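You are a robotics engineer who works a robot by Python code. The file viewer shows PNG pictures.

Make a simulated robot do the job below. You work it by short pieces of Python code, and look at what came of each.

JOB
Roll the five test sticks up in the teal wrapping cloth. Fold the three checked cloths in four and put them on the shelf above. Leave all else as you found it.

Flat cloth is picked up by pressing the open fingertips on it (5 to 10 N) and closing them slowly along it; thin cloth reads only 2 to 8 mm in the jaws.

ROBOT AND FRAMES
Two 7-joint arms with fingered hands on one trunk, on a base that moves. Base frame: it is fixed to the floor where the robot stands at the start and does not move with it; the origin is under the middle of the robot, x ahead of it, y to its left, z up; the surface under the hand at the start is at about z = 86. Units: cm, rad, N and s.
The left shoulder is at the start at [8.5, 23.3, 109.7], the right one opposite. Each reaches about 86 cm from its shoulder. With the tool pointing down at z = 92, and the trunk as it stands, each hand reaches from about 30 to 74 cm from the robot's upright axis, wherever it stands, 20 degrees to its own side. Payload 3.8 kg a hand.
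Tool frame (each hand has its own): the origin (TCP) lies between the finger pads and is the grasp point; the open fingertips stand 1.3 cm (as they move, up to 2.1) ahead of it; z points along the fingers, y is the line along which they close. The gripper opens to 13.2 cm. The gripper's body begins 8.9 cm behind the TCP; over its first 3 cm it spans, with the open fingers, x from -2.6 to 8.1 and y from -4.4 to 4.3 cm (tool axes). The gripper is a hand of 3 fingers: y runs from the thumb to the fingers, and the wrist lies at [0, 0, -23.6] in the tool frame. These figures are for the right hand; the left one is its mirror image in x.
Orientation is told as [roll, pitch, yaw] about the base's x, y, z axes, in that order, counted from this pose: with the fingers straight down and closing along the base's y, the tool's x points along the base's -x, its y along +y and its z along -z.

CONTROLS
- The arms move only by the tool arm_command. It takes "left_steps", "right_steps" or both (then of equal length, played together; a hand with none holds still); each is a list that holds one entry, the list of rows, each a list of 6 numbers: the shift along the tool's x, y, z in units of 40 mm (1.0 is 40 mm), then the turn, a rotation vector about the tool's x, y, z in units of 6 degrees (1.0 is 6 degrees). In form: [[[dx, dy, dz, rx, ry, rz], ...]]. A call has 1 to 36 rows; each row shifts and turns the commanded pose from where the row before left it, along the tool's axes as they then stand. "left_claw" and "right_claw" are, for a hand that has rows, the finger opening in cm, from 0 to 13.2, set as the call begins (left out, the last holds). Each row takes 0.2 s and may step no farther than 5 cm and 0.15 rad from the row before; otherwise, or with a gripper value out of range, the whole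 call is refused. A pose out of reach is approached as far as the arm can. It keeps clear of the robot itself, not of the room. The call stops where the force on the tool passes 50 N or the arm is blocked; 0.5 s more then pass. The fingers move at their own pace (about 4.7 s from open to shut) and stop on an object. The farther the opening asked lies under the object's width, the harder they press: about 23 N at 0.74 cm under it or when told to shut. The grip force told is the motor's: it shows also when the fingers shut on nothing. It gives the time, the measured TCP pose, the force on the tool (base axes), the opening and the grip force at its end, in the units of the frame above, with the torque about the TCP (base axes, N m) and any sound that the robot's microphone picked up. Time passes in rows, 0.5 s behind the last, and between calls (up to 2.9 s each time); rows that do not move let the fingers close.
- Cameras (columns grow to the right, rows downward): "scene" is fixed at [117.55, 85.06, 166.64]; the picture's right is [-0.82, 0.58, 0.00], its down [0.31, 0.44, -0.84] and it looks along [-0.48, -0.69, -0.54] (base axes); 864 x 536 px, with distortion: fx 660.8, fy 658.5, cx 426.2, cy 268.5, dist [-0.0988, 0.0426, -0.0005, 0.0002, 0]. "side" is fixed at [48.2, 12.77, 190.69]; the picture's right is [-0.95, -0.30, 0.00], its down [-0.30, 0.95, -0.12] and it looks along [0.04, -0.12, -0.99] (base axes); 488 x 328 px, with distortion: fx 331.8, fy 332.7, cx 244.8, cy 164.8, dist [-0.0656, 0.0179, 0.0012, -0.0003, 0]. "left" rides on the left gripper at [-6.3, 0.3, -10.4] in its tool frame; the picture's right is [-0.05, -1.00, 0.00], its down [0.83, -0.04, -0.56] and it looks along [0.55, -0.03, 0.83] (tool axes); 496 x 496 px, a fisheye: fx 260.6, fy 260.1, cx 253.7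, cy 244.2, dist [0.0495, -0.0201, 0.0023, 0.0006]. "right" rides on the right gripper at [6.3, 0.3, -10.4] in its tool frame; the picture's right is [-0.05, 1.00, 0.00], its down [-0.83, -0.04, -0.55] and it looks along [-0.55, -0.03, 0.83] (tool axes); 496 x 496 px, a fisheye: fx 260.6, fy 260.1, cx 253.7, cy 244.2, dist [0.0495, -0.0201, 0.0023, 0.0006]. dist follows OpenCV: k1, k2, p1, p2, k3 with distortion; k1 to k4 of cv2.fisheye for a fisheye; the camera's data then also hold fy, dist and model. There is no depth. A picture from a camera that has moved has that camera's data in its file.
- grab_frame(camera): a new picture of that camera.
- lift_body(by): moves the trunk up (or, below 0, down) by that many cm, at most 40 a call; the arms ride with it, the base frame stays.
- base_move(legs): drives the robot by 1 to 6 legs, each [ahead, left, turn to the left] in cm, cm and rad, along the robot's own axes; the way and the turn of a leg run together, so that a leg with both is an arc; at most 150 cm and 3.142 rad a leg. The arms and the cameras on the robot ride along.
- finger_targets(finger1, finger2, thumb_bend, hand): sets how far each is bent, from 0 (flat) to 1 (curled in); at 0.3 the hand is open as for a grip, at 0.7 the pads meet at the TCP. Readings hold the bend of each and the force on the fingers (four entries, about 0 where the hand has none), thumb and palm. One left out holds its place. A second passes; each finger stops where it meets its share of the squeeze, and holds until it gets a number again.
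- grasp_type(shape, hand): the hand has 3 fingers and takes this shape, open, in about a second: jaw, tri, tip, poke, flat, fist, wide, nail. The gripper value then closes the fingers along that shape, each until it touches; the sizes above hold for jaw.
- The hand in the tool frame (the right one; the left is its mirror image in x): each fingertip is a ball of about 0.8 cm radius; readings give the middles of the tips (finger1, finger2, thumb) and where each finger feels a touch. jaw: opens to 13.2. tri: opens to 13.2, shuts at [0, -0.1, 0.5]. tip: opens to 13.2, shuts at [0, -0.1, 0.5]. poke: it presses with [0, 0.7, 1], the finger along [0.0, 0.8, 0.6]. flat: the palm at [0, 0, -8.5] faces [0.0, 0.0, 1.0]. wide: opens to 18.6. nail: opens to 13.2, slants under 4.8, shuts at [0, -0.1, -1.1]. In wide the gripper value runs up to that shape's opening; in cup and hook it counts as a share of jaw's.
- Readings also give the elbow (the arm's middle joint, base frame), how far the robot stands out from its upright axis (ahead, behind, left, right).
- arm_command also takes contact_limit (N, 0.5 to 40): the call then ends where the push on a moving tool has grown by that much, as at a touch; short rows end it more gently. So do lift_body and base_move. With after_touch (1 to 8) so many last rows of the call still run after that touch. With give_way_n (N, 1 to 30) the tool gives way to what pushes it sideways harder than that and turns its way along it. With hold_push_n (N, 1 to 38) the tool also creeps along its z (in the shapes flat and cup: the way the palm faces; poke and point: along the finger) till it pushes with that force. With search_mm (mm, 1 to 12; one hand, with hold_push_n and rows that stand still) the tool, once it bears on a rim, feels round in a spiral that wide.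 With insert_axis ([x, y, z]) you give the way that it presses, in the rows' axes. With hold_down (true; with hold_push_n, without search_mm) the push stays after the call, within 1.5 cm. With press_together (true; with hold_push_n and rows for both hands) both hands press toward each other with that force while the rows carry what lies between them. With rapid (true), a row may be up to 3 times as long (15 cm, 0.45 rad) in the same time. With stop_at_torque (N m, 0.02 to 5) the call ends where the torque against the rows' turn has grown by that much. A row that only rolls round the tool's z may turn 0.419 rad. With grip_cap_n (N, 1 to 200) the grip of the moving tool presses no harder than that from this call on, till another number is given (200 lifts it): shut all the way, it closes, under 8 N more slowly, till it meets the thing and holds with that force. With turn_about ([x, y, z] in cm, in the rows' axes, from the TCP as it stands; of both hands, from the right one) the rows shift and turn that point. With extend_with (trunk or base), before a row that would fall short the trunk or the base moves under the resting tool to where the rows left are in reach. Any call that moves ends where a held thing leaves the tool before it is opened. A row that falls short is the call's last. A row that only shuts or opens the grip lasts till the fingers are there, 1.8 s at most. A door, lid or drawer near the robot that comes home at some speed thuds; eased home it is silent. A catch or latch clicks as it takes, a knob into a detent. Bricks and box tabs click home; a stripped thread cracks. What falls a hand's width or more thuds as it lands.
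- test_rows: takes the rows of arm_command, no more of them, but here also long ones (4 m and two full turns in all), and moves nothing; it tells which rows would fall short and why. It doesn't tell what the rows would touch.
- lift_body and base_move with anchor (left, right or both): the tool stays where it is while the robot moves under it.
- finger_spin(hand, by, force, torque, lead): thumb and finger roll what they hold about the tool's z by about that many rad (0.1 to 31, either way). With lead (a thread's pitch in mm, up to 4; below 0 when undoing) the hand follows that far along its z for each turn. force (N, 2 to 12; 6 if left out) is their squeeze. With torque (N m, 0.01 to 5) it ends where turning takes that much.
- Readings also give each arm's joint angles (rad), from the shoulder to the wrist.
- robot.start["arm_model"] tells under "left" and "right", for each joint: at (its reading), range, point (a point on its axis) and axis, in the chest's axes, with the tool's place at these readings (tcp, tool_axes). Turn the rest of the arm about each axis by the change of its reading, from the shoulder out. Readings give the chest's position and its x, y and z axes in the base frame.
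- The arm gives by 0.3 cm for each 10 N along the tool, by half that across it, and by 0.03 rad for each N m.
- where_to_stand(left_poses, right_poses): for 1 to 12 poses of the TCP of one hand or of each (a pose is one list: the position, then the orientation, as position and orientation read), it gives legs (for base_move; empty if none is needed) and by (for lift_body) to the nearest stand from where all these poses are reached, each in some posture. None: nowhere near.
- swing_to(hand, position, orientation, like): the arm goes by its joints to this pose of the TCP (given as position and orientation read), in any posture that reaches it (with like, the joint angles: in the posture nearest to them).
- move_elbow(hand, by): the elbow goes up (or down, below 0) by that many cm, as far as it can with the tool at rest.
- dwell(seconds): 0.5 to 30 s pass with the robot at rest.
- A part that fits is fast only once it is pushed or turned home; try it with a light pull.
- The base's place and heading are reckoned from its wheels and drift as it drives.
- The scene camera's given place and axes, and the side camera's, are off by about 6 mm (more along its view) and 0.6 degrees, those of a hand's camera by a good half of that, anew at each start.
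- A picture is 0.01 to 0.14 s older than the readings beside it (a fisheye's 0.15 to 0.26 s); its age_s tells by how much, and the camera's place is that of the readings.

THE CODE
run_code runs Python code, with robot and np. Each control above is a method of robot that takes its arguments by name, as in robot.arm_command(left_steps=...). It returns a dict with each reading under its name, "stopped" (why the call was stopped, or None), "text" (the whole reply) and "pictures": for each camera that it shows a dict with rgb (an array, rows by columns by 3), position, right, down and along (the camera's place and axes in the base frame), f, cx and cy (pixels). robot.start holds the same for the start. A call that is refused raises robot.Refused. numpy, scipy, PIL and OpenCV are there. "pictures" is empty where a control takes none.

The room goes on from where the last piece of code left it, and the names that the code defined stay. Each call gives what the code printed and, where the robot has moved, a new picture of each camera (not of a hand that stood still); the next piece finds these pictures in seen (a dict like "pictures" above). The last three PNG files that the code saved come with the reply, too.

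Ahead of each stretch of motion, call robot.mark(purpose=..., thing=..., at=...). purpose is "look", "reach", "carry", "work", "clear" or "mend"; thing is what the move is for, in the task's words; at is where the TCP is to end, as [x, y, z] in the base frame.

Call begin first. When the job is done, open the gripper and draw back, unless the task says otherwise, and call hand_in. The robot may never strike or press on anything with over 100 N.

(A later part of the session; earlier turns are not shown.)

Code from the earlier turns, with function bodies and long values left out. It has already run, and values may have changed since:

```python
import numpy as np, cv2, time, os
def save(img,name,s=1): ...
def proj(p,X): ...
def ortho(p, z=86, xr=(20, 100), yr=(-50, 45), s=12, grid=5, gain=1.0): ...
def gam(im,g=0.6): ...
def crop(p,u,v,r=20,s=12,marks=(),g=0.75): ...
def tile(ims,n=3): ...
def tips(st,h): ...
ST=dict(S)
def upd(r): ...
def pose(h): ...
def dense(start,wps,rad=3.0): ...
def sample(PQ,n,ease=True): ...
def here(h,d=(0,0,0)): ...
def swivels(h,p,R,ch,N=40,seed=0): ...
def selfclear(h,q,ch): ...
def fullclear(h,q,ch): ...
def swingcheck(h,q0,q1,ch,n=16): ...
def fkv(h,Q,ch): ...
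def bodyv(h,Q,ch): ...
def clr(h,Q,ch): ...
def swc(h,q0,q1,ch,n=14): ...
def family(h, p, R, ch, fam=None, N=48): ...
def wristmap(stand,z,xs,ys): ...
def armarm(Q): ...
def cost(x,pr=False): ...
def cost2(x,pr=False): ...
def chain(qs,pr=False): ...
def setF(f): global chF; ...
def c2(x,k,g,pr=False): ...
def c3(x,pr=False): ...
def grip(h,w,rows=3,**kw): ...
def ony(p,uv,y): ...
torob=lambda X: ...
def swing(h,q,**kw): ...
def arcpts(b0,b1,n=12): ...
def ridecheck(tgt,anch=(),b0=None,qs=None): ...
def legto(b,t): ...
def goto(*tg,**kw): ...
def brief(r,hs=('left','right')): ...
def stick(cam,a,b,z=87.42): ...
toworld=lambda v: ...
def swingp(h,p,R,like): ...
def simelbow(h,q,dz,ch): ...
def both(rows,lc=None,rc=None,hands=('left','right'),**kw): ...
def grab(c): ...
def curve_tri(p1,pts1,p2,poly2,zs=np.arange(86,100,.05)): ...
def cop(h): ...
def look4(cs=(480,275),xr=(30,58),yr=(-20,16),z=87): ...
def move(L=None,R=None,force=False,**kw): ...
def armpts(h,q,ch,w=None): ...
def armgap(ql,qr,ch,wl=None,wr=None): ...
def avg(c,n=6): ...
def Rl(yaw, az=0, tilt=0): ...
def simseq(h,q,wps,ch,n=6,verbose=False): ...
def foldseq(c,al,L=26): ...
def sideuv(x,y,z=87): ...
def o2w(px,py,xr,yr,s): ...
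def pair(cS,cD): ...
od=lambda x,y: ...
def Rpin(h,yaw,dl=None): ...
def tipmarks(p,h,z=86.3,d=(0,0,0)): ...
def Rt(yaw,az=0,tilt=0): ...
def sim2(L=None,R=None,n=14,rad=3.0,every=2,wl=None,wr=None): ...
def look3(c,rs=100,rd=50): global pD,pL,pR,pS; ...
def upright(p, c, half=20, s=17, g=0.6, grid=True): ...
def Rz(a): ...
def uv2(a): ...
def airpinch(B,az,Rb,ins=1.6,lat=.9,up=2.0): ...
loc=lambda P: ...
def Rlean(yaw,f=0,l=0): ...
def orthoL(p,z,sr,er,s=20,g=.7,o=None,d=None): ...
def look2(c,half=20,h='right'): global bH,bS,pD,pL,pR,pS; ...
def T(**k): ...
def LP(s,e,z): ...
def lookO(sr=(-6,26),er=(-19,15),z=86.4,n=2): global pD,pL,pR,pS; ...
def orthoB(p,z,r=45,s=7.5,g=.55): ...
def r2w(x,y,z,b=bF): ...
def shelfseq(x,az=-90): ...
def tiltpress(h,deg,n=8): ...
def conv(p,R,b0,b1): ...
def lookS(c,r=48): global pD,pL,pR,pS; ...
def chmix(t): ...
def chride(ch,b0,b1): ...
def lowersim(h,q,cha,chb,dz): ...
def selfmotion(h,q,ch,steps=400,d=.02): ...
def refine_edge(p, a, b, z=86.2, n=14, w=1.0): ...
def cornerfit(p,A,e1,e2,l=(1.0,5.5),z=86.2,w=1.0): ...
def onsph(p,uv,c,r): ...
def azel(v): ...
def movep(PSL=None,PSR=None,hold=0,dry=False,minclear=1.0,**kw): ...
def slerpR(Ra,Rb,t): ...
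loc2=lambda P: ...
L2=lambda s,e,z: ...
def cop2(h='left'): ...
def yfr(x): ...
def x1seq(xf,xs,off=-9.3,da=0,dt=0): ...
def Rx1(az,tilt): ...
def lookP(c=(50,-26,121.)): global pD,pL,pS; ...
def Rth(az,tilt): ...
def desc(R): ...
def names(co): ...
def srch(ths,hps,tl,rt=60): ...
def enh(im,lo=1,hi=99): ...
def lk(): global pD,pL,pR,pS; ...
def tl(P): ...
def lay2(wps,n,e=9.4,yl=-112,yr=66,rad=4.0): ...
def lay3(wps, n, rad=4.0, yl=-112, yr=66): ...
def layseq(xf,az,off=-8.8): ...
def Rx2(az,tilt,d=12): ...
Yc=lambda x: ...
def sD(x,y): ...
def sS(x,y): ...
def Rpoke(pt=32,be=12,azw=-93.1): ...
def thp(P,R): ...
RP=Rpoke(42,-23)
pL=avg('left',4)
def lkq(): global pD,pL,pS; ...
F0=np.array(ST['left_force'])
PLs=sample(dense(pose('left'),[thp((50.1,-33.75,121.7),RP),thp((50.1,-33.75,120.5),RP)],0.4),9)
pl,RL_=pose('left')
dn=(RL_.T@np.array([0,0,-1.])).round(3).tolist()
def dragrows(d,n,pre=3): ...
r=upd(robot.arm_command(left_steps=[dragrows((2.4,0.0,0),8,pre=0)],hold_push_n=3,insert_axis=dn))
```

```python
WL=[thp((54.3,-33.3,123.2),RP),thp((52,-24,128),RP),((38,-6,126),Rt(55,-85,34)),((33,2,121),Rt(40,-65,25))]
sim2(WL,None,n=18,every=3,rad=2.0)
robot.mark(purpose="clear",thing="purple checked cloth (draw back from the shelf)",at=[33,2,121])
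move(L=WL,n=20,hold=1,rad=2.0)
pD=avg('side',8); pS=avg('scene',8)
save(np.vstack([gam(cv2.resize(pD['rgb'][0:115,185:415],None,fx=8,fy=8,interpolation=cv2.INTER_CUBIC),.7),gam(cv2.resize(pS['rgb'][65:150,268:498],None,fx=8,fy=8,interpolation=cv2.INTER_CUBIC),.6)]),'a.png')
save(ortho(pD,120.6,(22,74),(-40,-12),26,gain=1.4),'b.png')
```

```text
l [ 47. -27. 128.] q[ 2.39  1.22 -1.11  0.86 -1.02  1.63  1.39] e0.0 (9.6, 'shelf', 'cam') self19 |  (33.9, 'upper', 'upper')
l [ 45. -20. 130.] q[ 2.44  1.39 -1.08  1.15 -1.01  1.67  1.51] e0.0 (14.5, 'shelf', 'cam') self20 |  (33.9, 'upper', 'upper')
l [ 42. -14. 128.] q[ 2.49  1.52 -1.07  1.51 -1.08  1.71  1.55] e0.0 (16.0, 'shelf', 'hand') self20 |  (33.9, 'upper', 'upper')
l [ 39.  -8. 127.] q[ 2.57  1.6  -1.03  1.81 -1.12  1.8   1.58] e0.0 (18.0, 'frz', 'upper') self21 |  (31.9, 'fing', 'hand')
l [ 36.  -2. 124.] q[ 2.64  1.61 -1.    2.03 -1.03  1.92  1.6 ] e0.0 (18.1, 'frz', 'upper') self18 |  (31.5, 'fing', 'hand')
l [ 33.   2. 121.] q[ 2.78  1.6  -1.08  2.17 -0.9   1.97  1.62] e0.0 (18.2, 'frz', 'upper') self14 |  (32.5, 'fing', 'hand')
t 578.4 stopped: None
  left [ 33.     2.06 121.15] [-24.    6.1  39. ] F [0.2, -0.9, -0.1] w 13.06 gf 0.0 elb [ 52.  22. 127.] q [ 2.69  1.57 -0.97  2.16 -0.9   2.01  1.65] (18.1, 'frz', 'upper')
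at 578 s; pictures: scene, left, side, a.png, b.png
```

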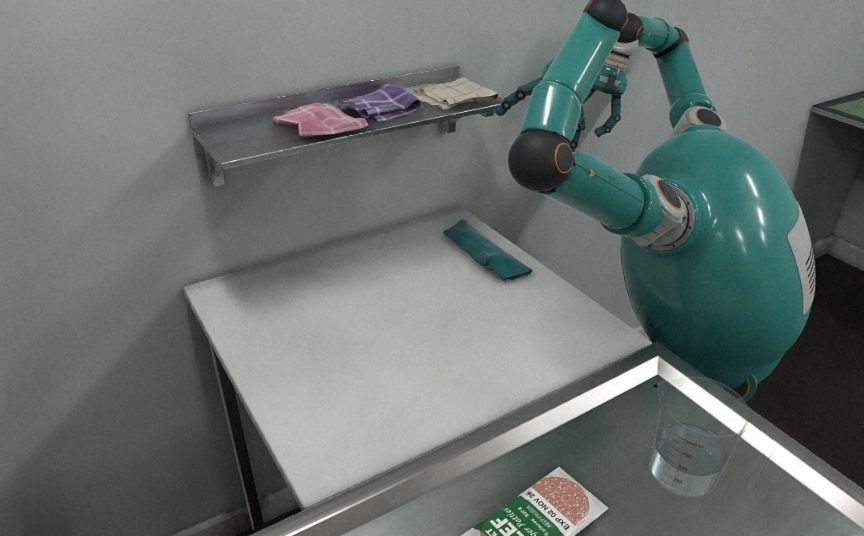

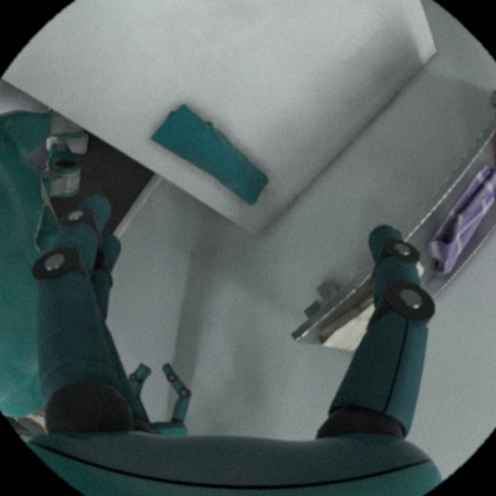

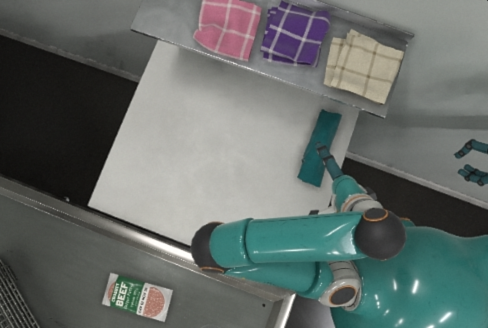

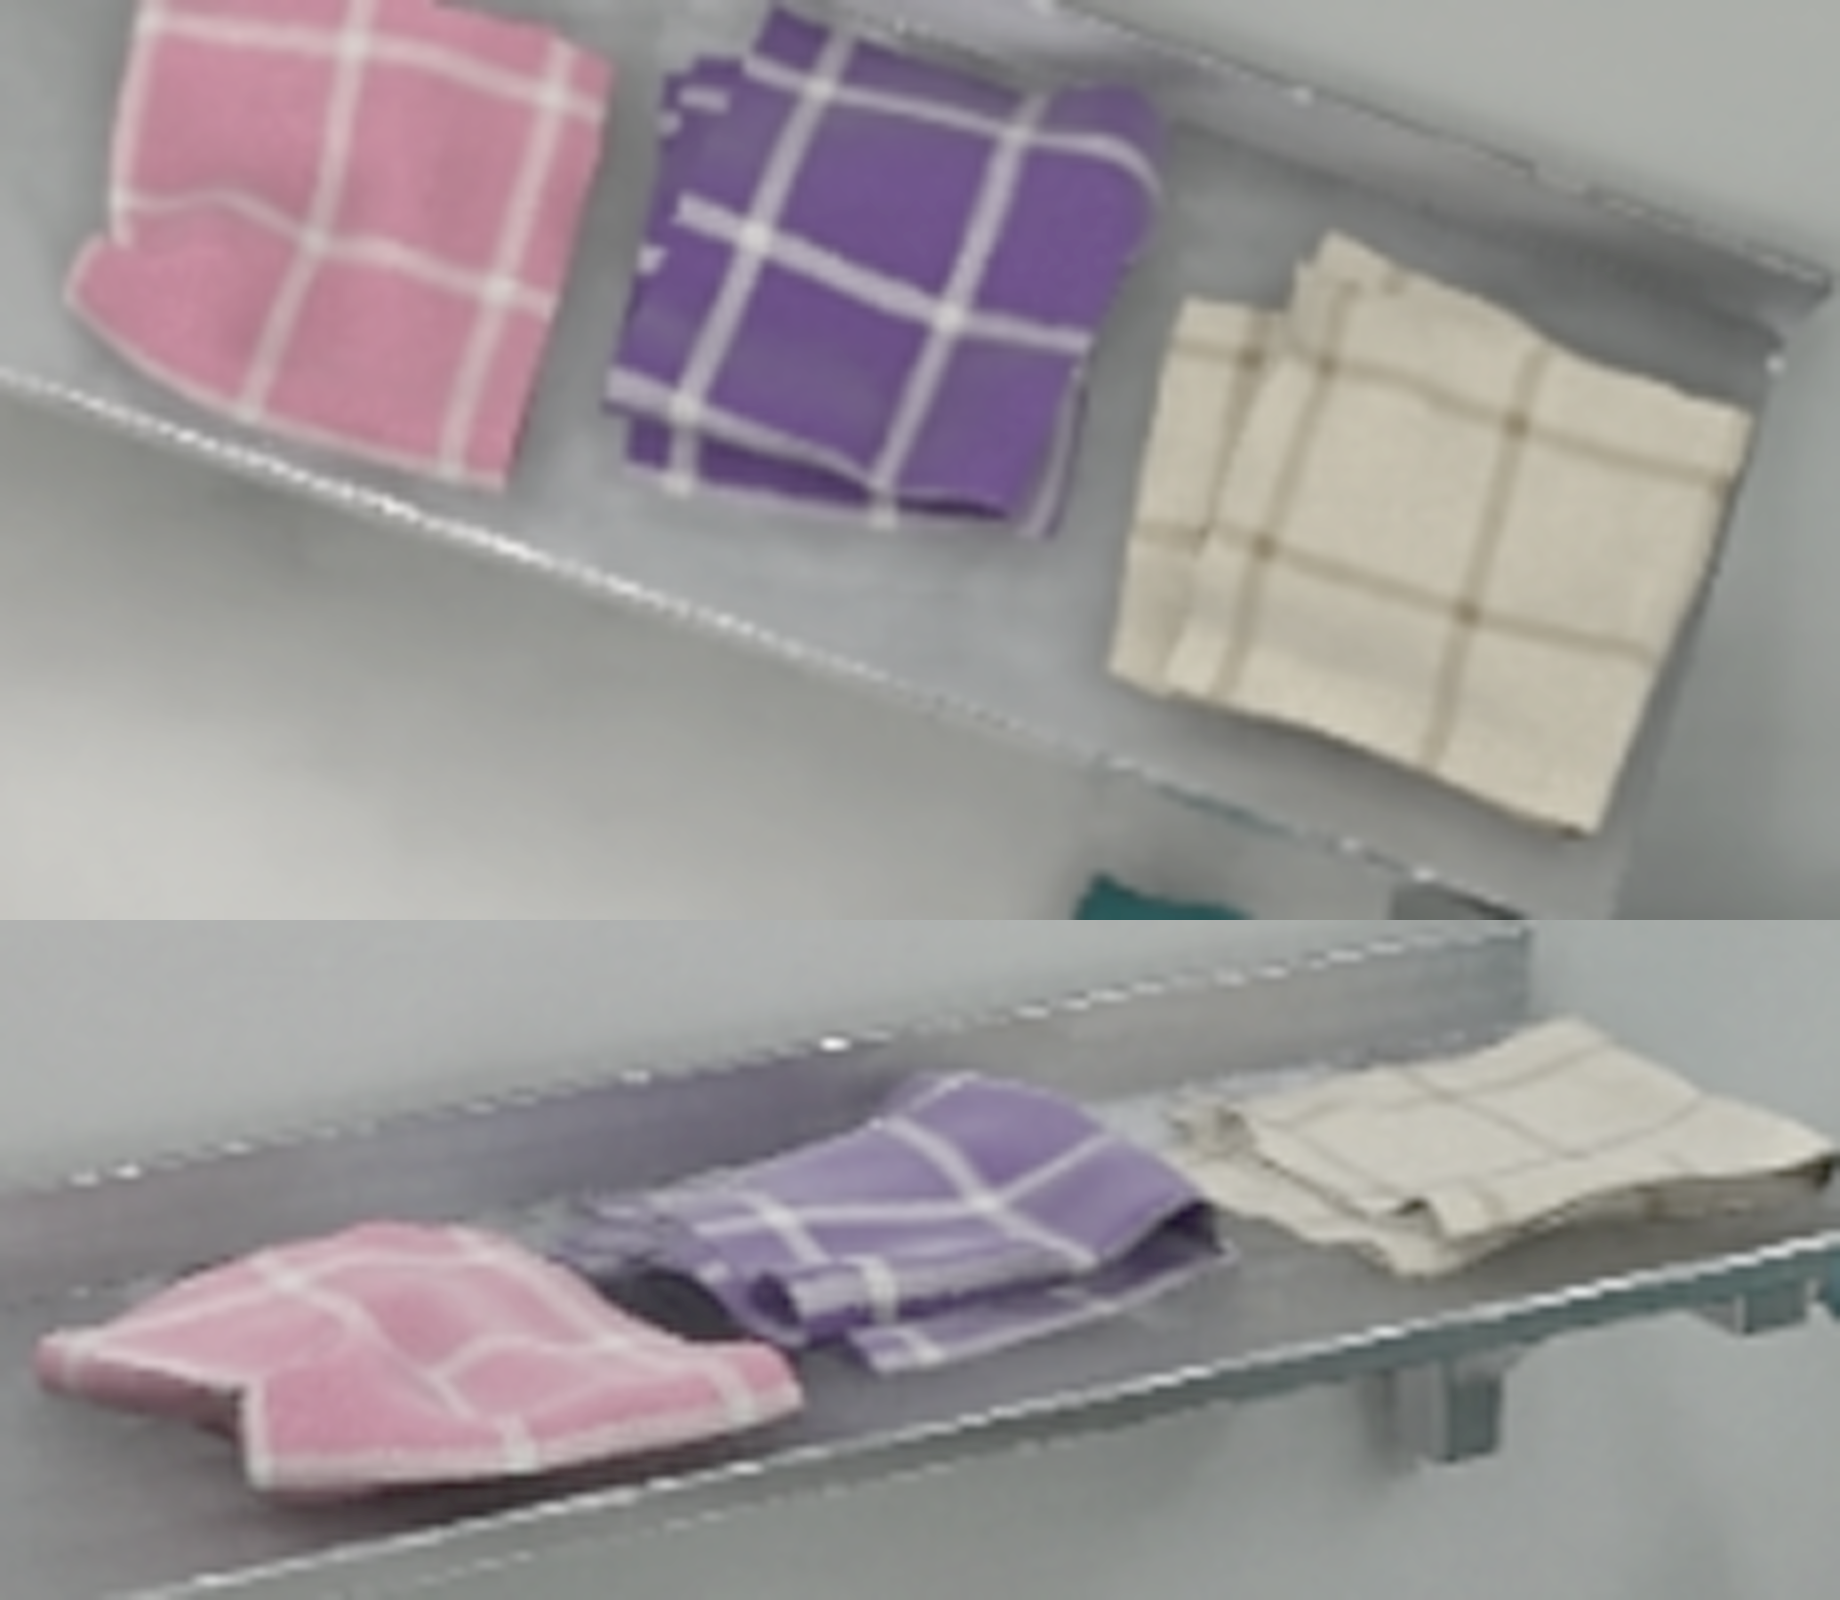

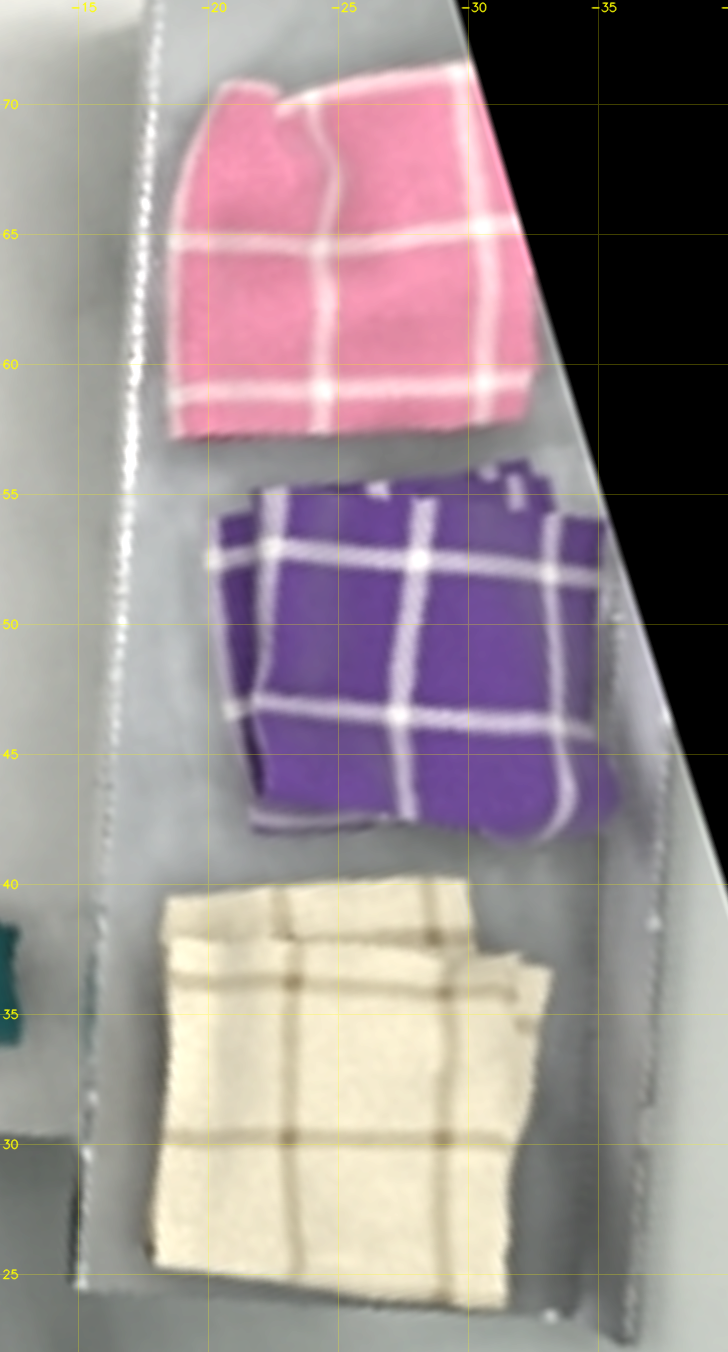

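```python
WL=[((33,-10,127.5),Rt(62,-105,38)),thp((36.3,-27,126),RP),thp((36.3,-30.6,123.0),RP)]
sim2(WL,None,n=16,every=4,rad=3.0)
robot.mark(purpose="mend",thing="beige checked cloth (square its top half)",at=WL[-1][0].round(1).tolist())
move(L=WL,n=16,hold=1,rad=3.0)
def lkb():
    global pL,pS,pD
    pL=avg('left',5); pS=avg('scene',4); pD=avg('side',3); t=tips(ST,'left')[2]; print('thumb',t.round(2))
    m=np.array([t,[t[0],t[1],120.2]])
    save(tile([crop(pL,385,190,r=84,s=4,g=.7,marks=proj(pL,m)),crop(pS,440,92,r=42,s=8,g=.6),crop(pD,345,60,r=42,s=8,g=.7),ortho(pL,120.2,(23,47),(-38,-14),28,gain=1.2)],2),'a.png')
lkb()
```

```text
l [ 33.  -4. 124.] q[ 2.64  1.56 -1.    1.98 -0.99  1.85  1.7 ] e0.0 (18.1, 'frz', 'upper') self17 |  (28.3, 'fing', 'hand')
l [ 33. -11. 127.] q[ 2.57  1.52 -1.03  1.82 -1.05  1.64  1.8 ] e0.0 (16.6, 'shelf', 'hand') self20 |  (25.7, 'fing', 'hand')
l [ 31. -21. 128.] q[ 2.48  1.33 -1.09  1.56 -1.04  1.45  1.89] e0.0 (12.0, 'shelf', 'cam') self19 |  (24.2, 'fing', 'hand')
l [ 30. -28. 125.] q[ 2.39  1.21 -1.12  1.43 -1.07  1.32  1.88] e0.0 (7.0, 'shelf', 'cam') self19 |  (24.4, 'fing', 'hand')
t 582.0 stopped: None
  left [ 29.65 -28.16 125.36] [23.  42.1 86.7] F [0.1, -0.6, 0.6] w 13.06 gf 0.0 elb [ 49.   9. 125.] q [ 2.38  1.2  -1.12  1.43 -1.07  1.32  1.88] (6.9, 'shelf', 'cam')
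thumb [ 36.19 -30.72 122.95]
at 582 s; pictures: scene, left, side, a.png
```

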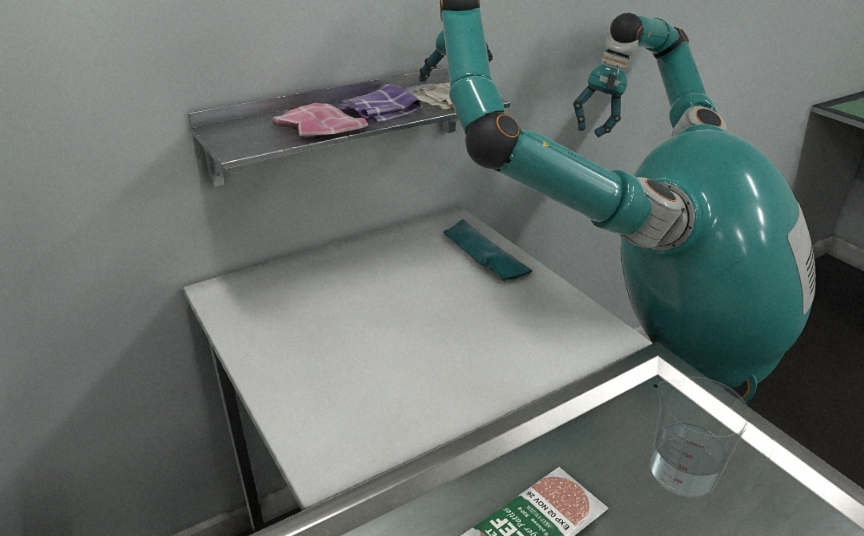

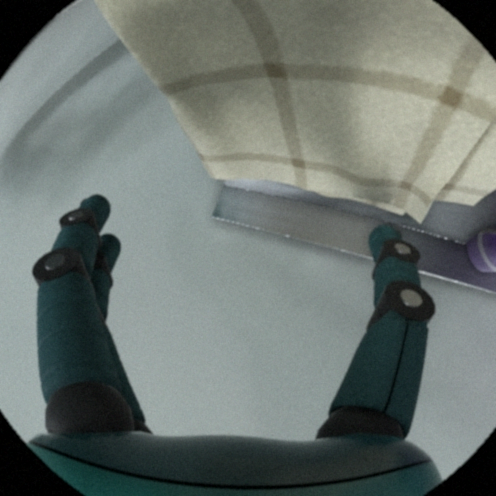

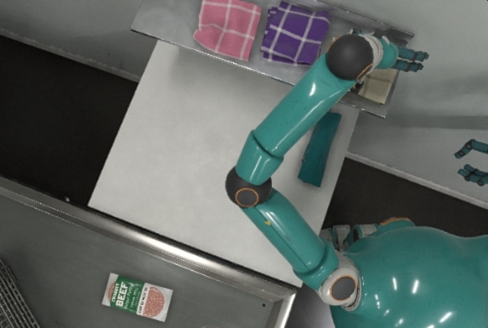

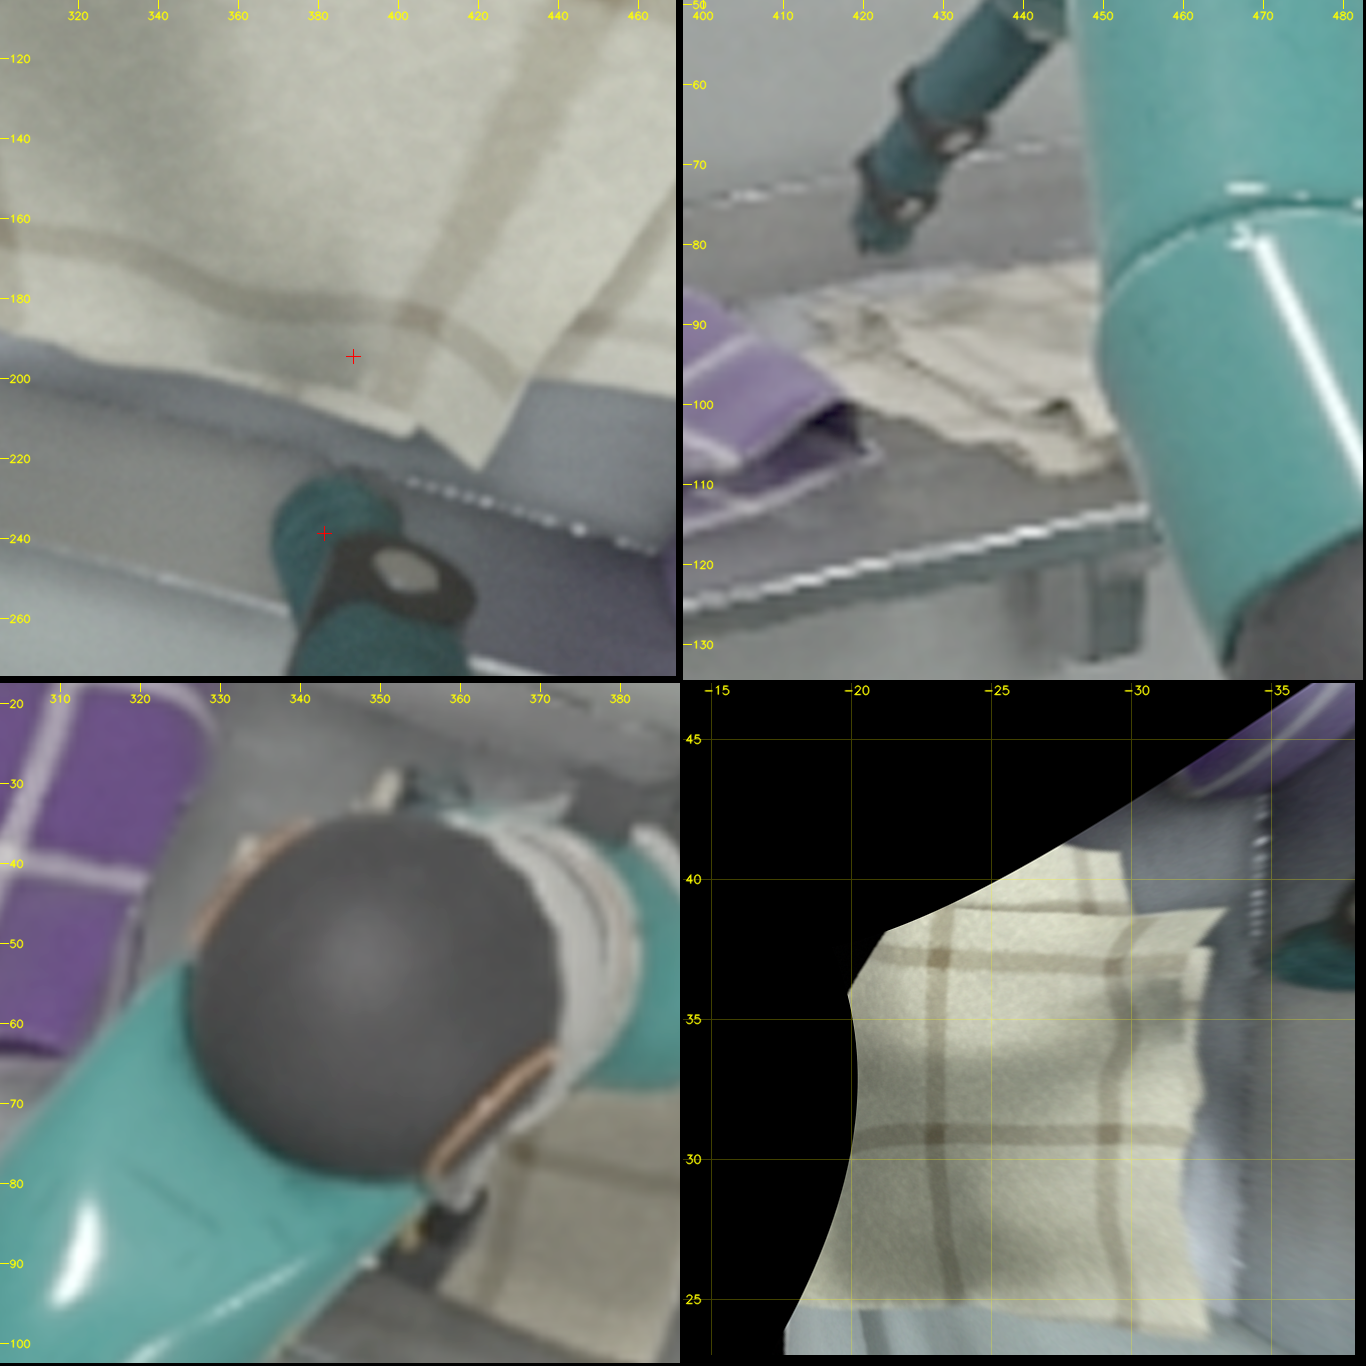

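```python
F0=np.array(ST['left_force'])
PLs=sample(dense(pose('left'),[thp((36.6,-31.2,121.8),RP),thp((36.6,-31.2,120.6),RP)],0.4),8)
robot.mark(purpose="mend",thing="beige checked cloth (square its top half)",at=thp((39.1,-30.8,121),RP)[0].round(1).tolist())
movep(PLs,None,contact_limit=2.5); t=tips(ST,'left')[2]; print(t.round(2),np.array(ST['left_force'])-F0)
if 120.6<t[2]<121.4:
    dn=(pose('left')[1].T@np.array([0,0,-1.])).round(3).tolist()
    r=upd(robot.arm_command(left_steps=[dragrows((2.5,0.4,0),9,pre=2)],hold_push_n=3,insert_axis=dn)); brief(r,('left',)); print(np.array(ST['left_force'])-F0)
lkb()
```

```text
sim left (4.6, 'shelf', 'cam') 0.0 margin 0.59 [ 2.34  1.23 -1.13  1.48 -1.08  1.27  1.87]
t 584.2 stopped: stopped in row 8 (left hand): the force on the tool changed by as much as was asked; the commanded pose now lies on the row's line, as far along as the tool got
  left [ 29.95 -28.54 123.43] [22.6 42.2 86.4] F [0.2, -0.9, 2.2] w 13.04 gf 0.0 elb [ 50.   9. 124.] q [ 2.34  1.22 -1.12  1.47 -1.08  1.28  1.87] (4.9, 'shelf', 'cam')
[ 36.51 -31.1  121.06] [ 0.1 -0.3  1.6]
t 586.9 stopped: None
  left [ 32.5  -28.13 123.4 ] [22.4 42.3 86.3] F [-0.3, -0.9, 3.4] w 13.12 gf 0.2 elb [ 50.  10. 123.] q [ 2.32  1.25 -1.11  1.44 -1.06  1.31  1.81] (4.9, 'shelf', 'cam')
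[-0.4 -0.3  2.8]
thumb [ 39.24 -30.8  121.  ]
at 587 s; pictures: scene, left, side, a.png
```

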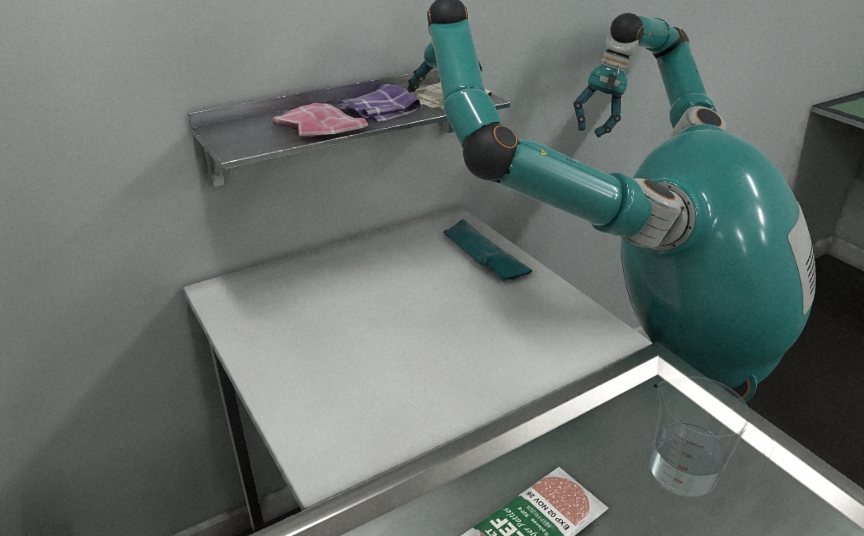

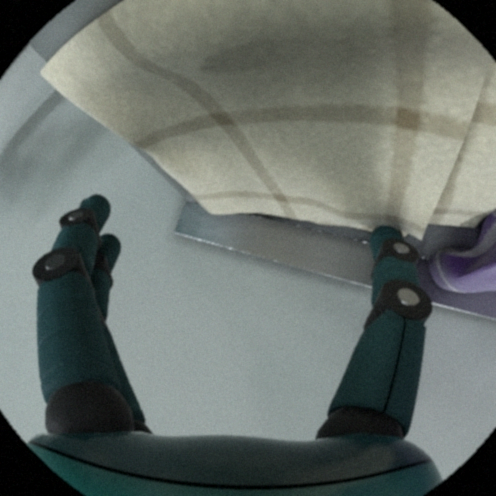

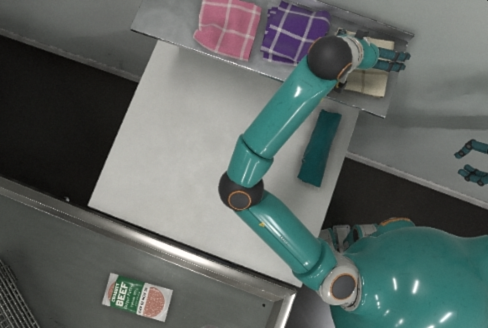

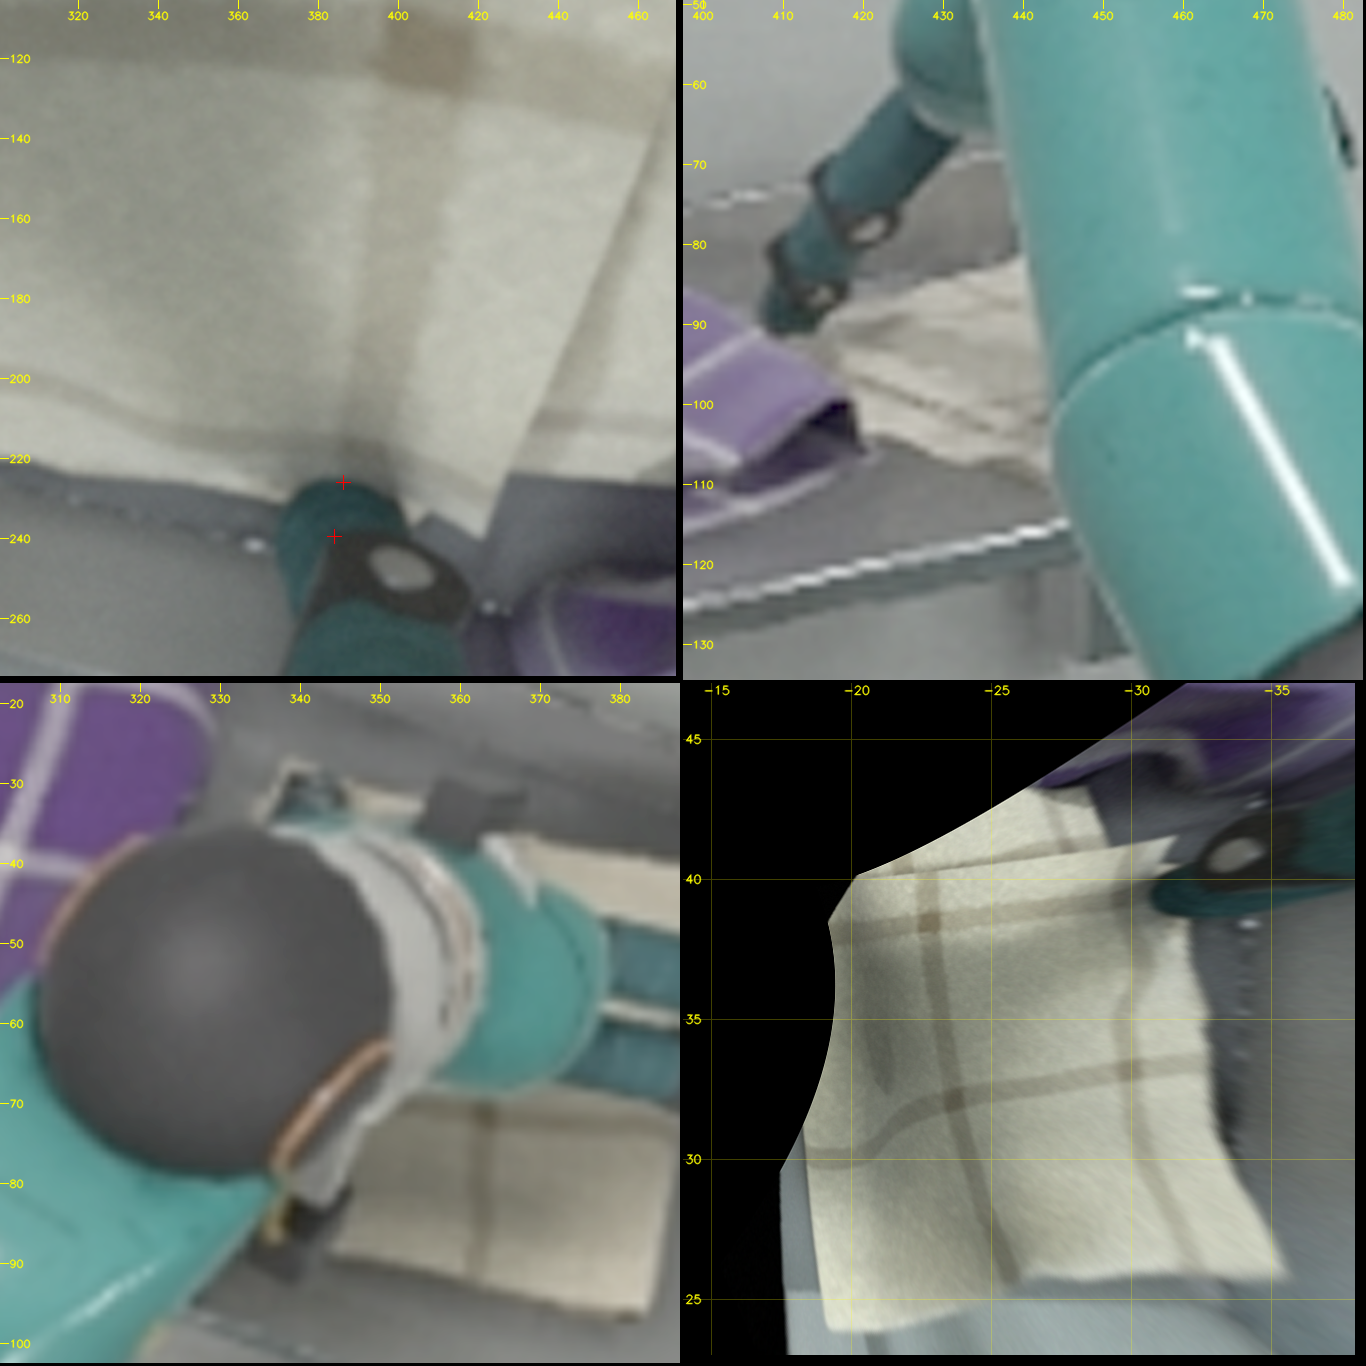

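```python
WL=[thp((39.2,-30.6,123.4),RP),thp((39,-22,128),RP),((33,-6,126),Rt(55,-85,34)),((34,3,119),Rt(40,-65,27))]
sim2(WL,None,n=16,every=4,rad=2.0)
robot.mark(purpose="clear",thing="beige checked cloth (draw back from the shelf)",at=[34,3,119])
PLs=sample(dense(pose('left'),WL,2.0),18); PRs=[pose('right')]*18
movep(PLs,PRs,hold=1,right_claw=9.0)
pD=avg('side',8); pS=avg('scene',8)
save(np.vstack([gam(cv2.resize(pD['rgb'][0:115,185:415],None,fx=8,fy=8,interpolation=cv2.INTER_CUBIC),.7),gam(cv2.resize(pS['rgb'][65:150,268:498],None,fx=8,fy=8,interpolation=cv2.INTER_CUBIC),.6)]),'a.png')
save(ortho(pD,120.6,(22,74),(-40,-12),26,gain=1.4),'b.png')
```

```text
l [ 32. -21. 130.] q[ 2.45  1.36 -1.05  1.48 -0.99  1.47  1.89] e0.0 (13.4, 'shelf', 'cam') self20 |  (26.7, 'fing', 'hand')
l [ 33. -13. 128.] q[ 2.56  1.45 -1.04  1.72 -1.05  1.66  1.83] e0.0 (16.3, 'shelf', 'hand') self20 |  (25.6, 'fing', 'hand')
l [ 33.  -5. 125.] q[ 2.65  1.54 -1.    2.01 -1.07  1.85  1.74] e0.0 (18.1, 'frz', 'upper') self18 |  (27.6, 'fing', 'hand')
l [ 34.   3. 119.] q[ 2.66  1.67 -0.96  2.27 -0.91  1.95  1.62] e0.0 (18.1, 'frz', 'upper') self14 |  (33.8, 'upper', 'upper')
sim left (6.4, 'shelf', 'cam') 0.0 margin 0.05 [ 2.66  1.67 -0.96  2.27 -0.91  1.95  1.62]
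sim right (5.6, 'wall', 'upper') 0.0 margin 0.17 [ 2.36  1.54 -1.03  2.34 -0.88  1.54  1.06]
t 591.0 stopped: None
  left [ 33.84   3.   119.12] [-25.6   6.7  38.7] F [0.2, -0.4, 0.3] w 13.02 gf 0.1 elb [ 52.  24. 125.] q [ 2.63  1.66 -0.92  2.26 -0.9   1.97  1.64] (18.1, 'frz', 'upper')
  right [ -1.45 -14.27 109.03] [-12.9  -9.4  49. ] F [-0.1, -0.5, 0.1] w 8.94 gf 0.1 elb [-36. -21. 123.] q [ 2.36  1.54 -1.03  2.35 -0.88  1.54  1.06] (5.6, 'wall', 'upper')
at 591 s; pictures: scene, right, left, side, a.png, b.png
```

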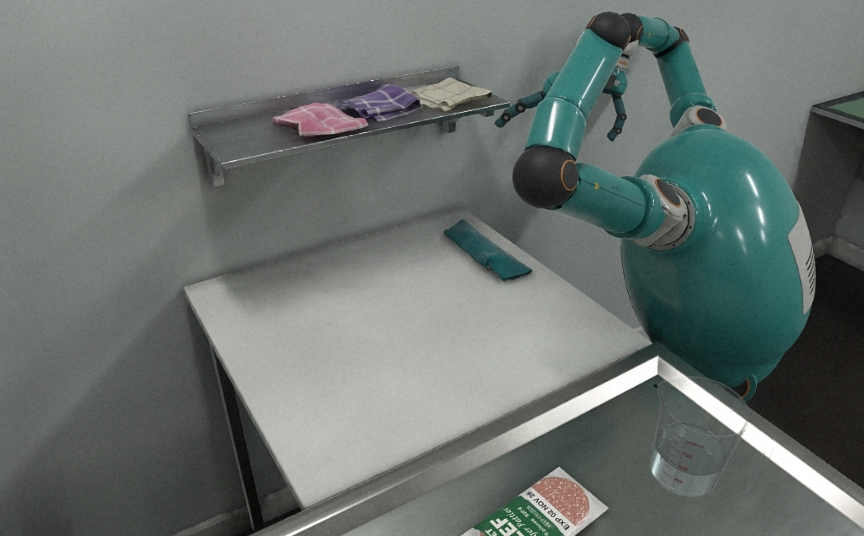

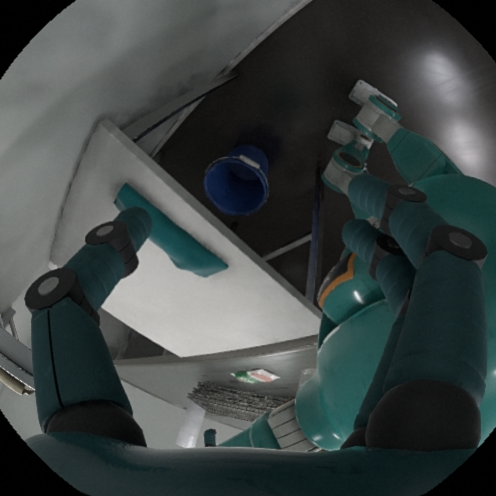

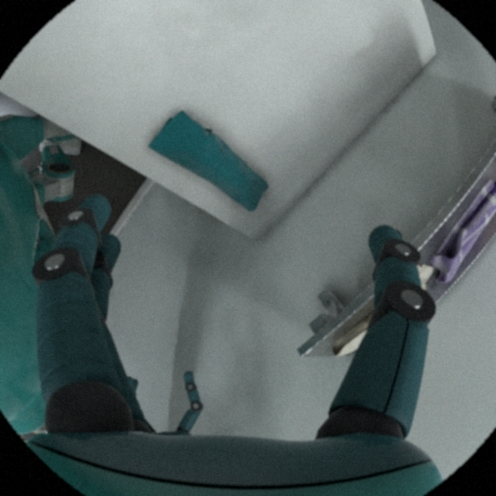

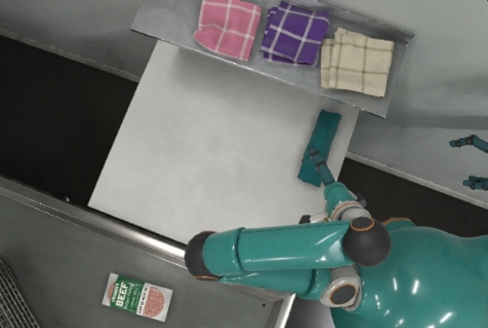

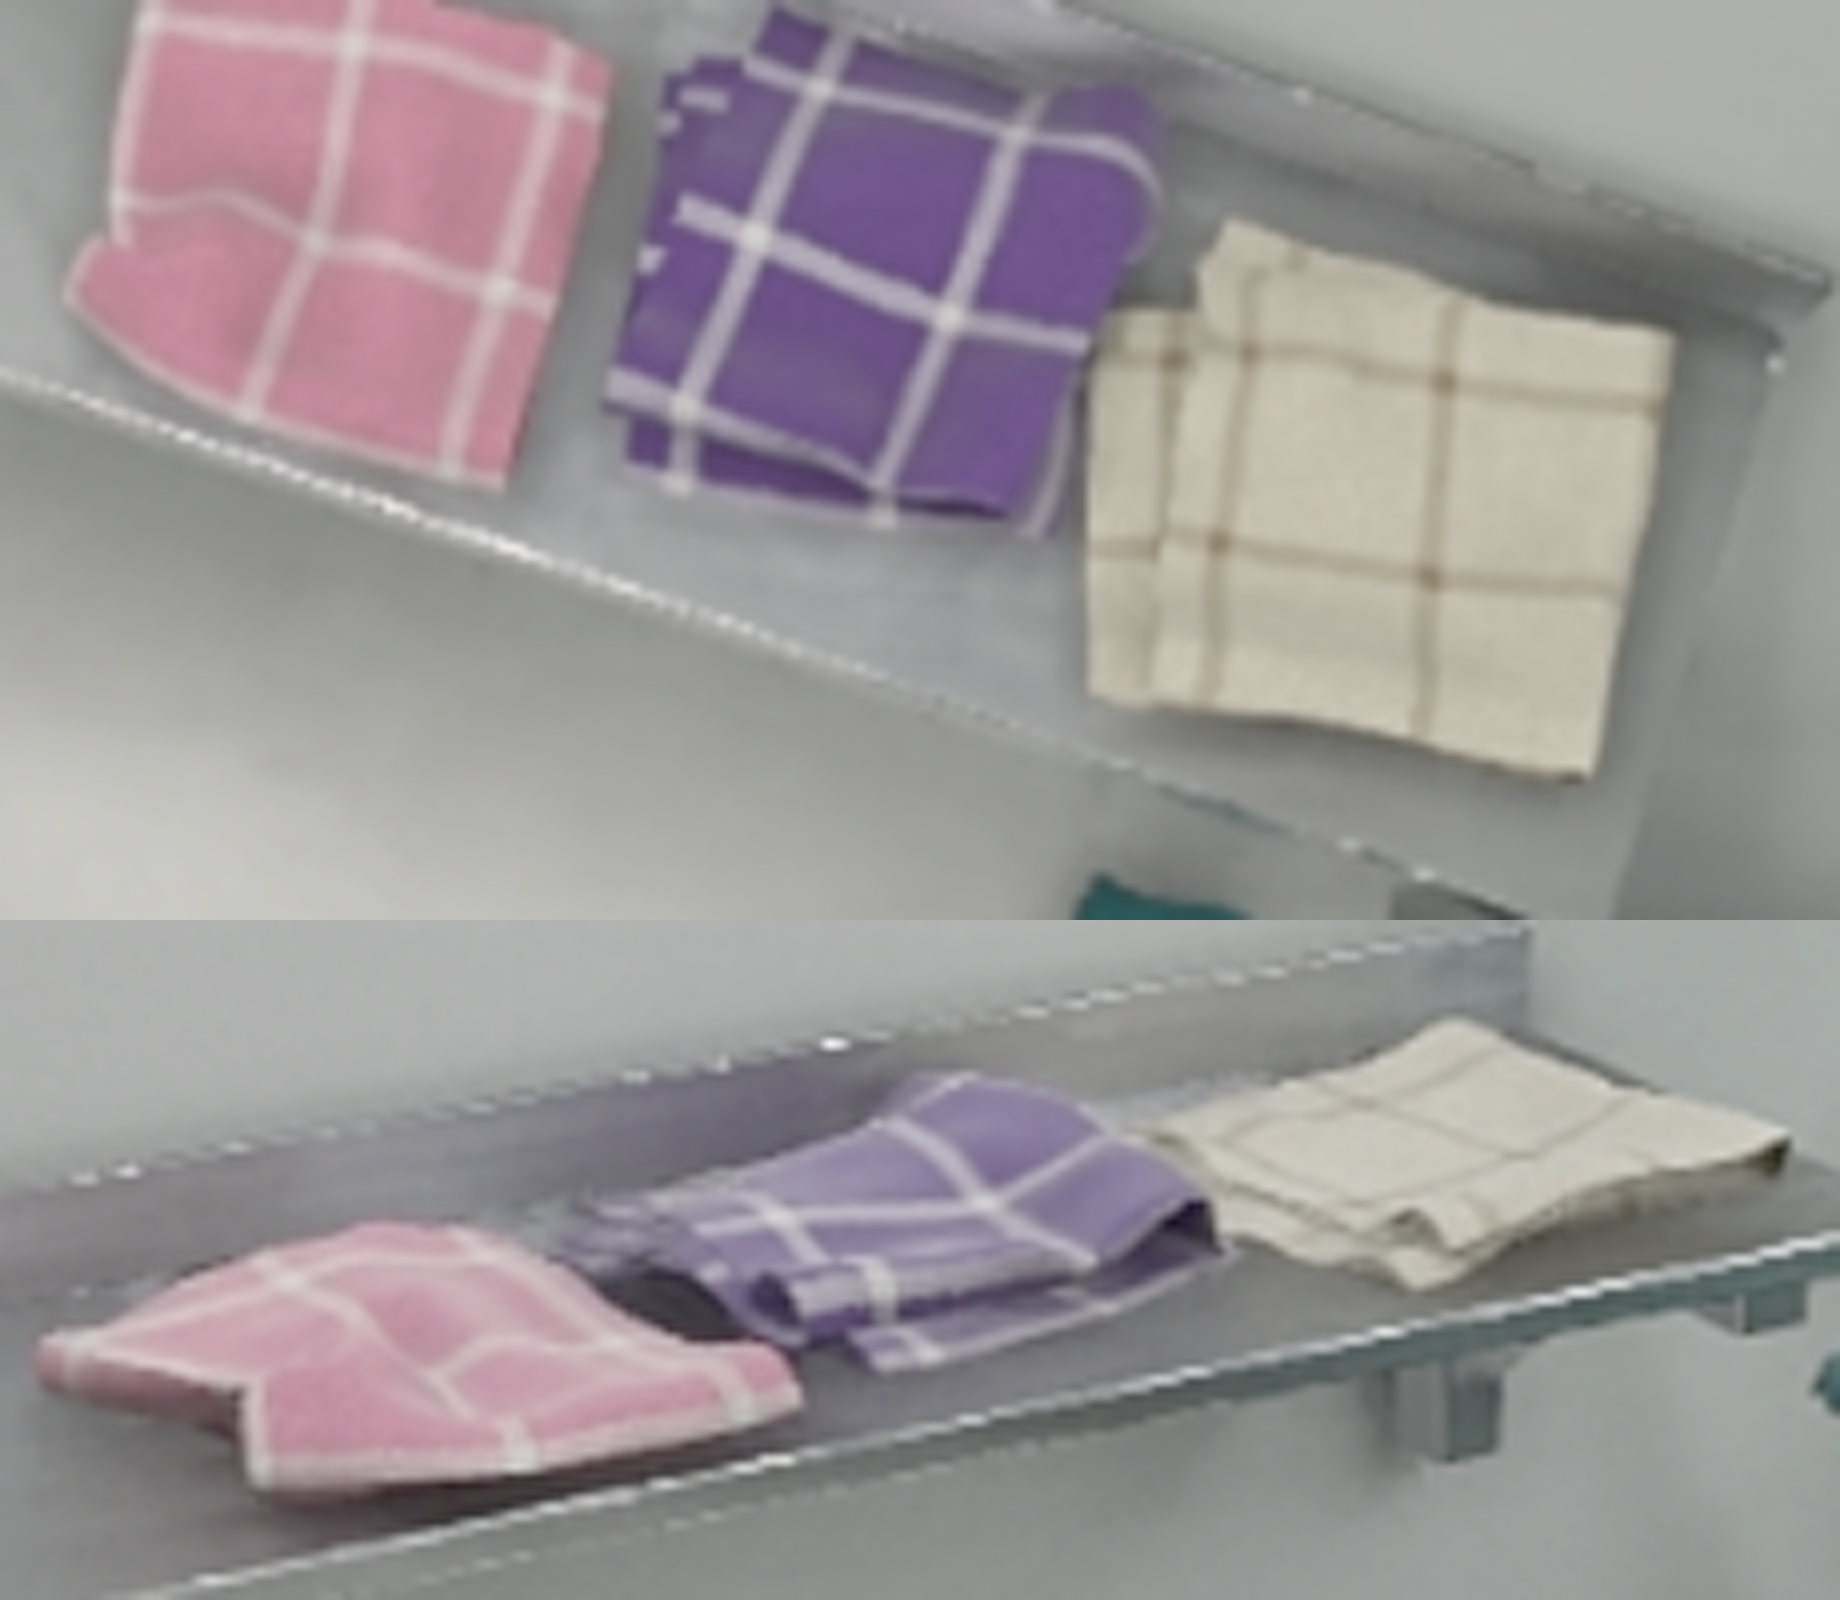

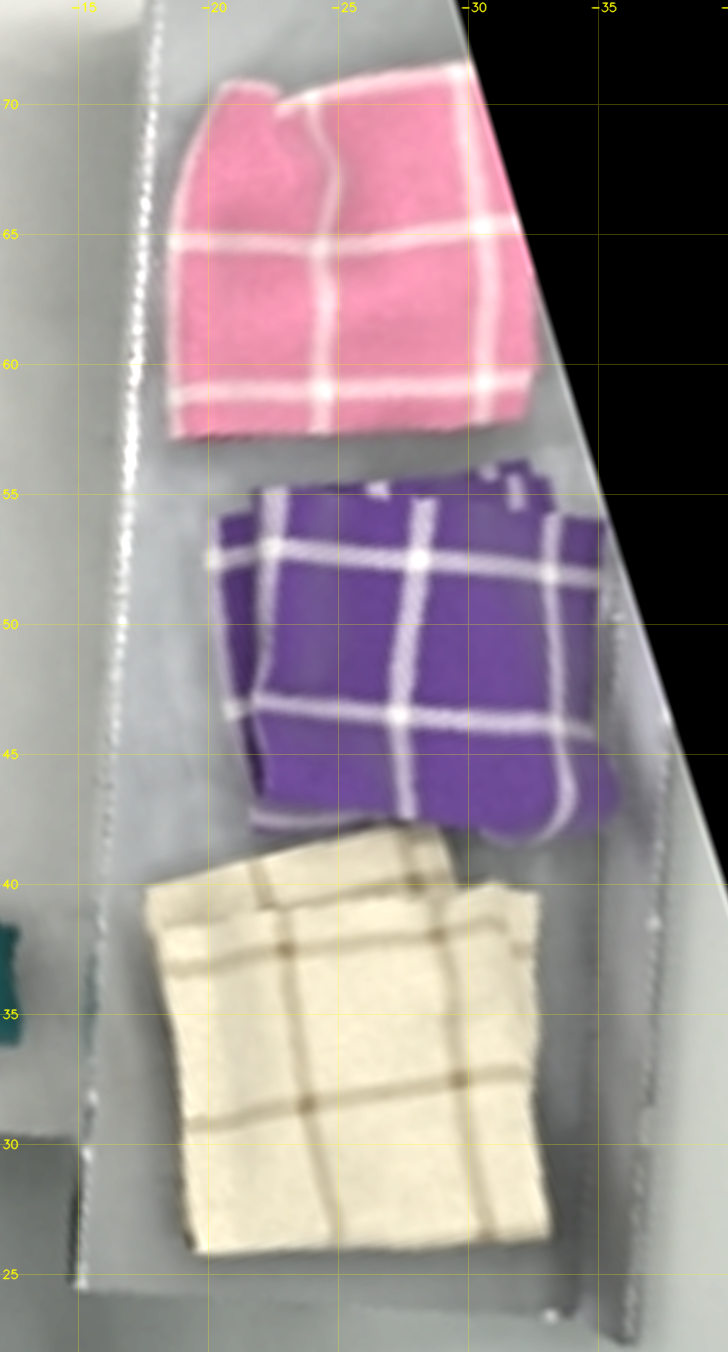

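Request:
hand_in()

```text
Handed in.
```

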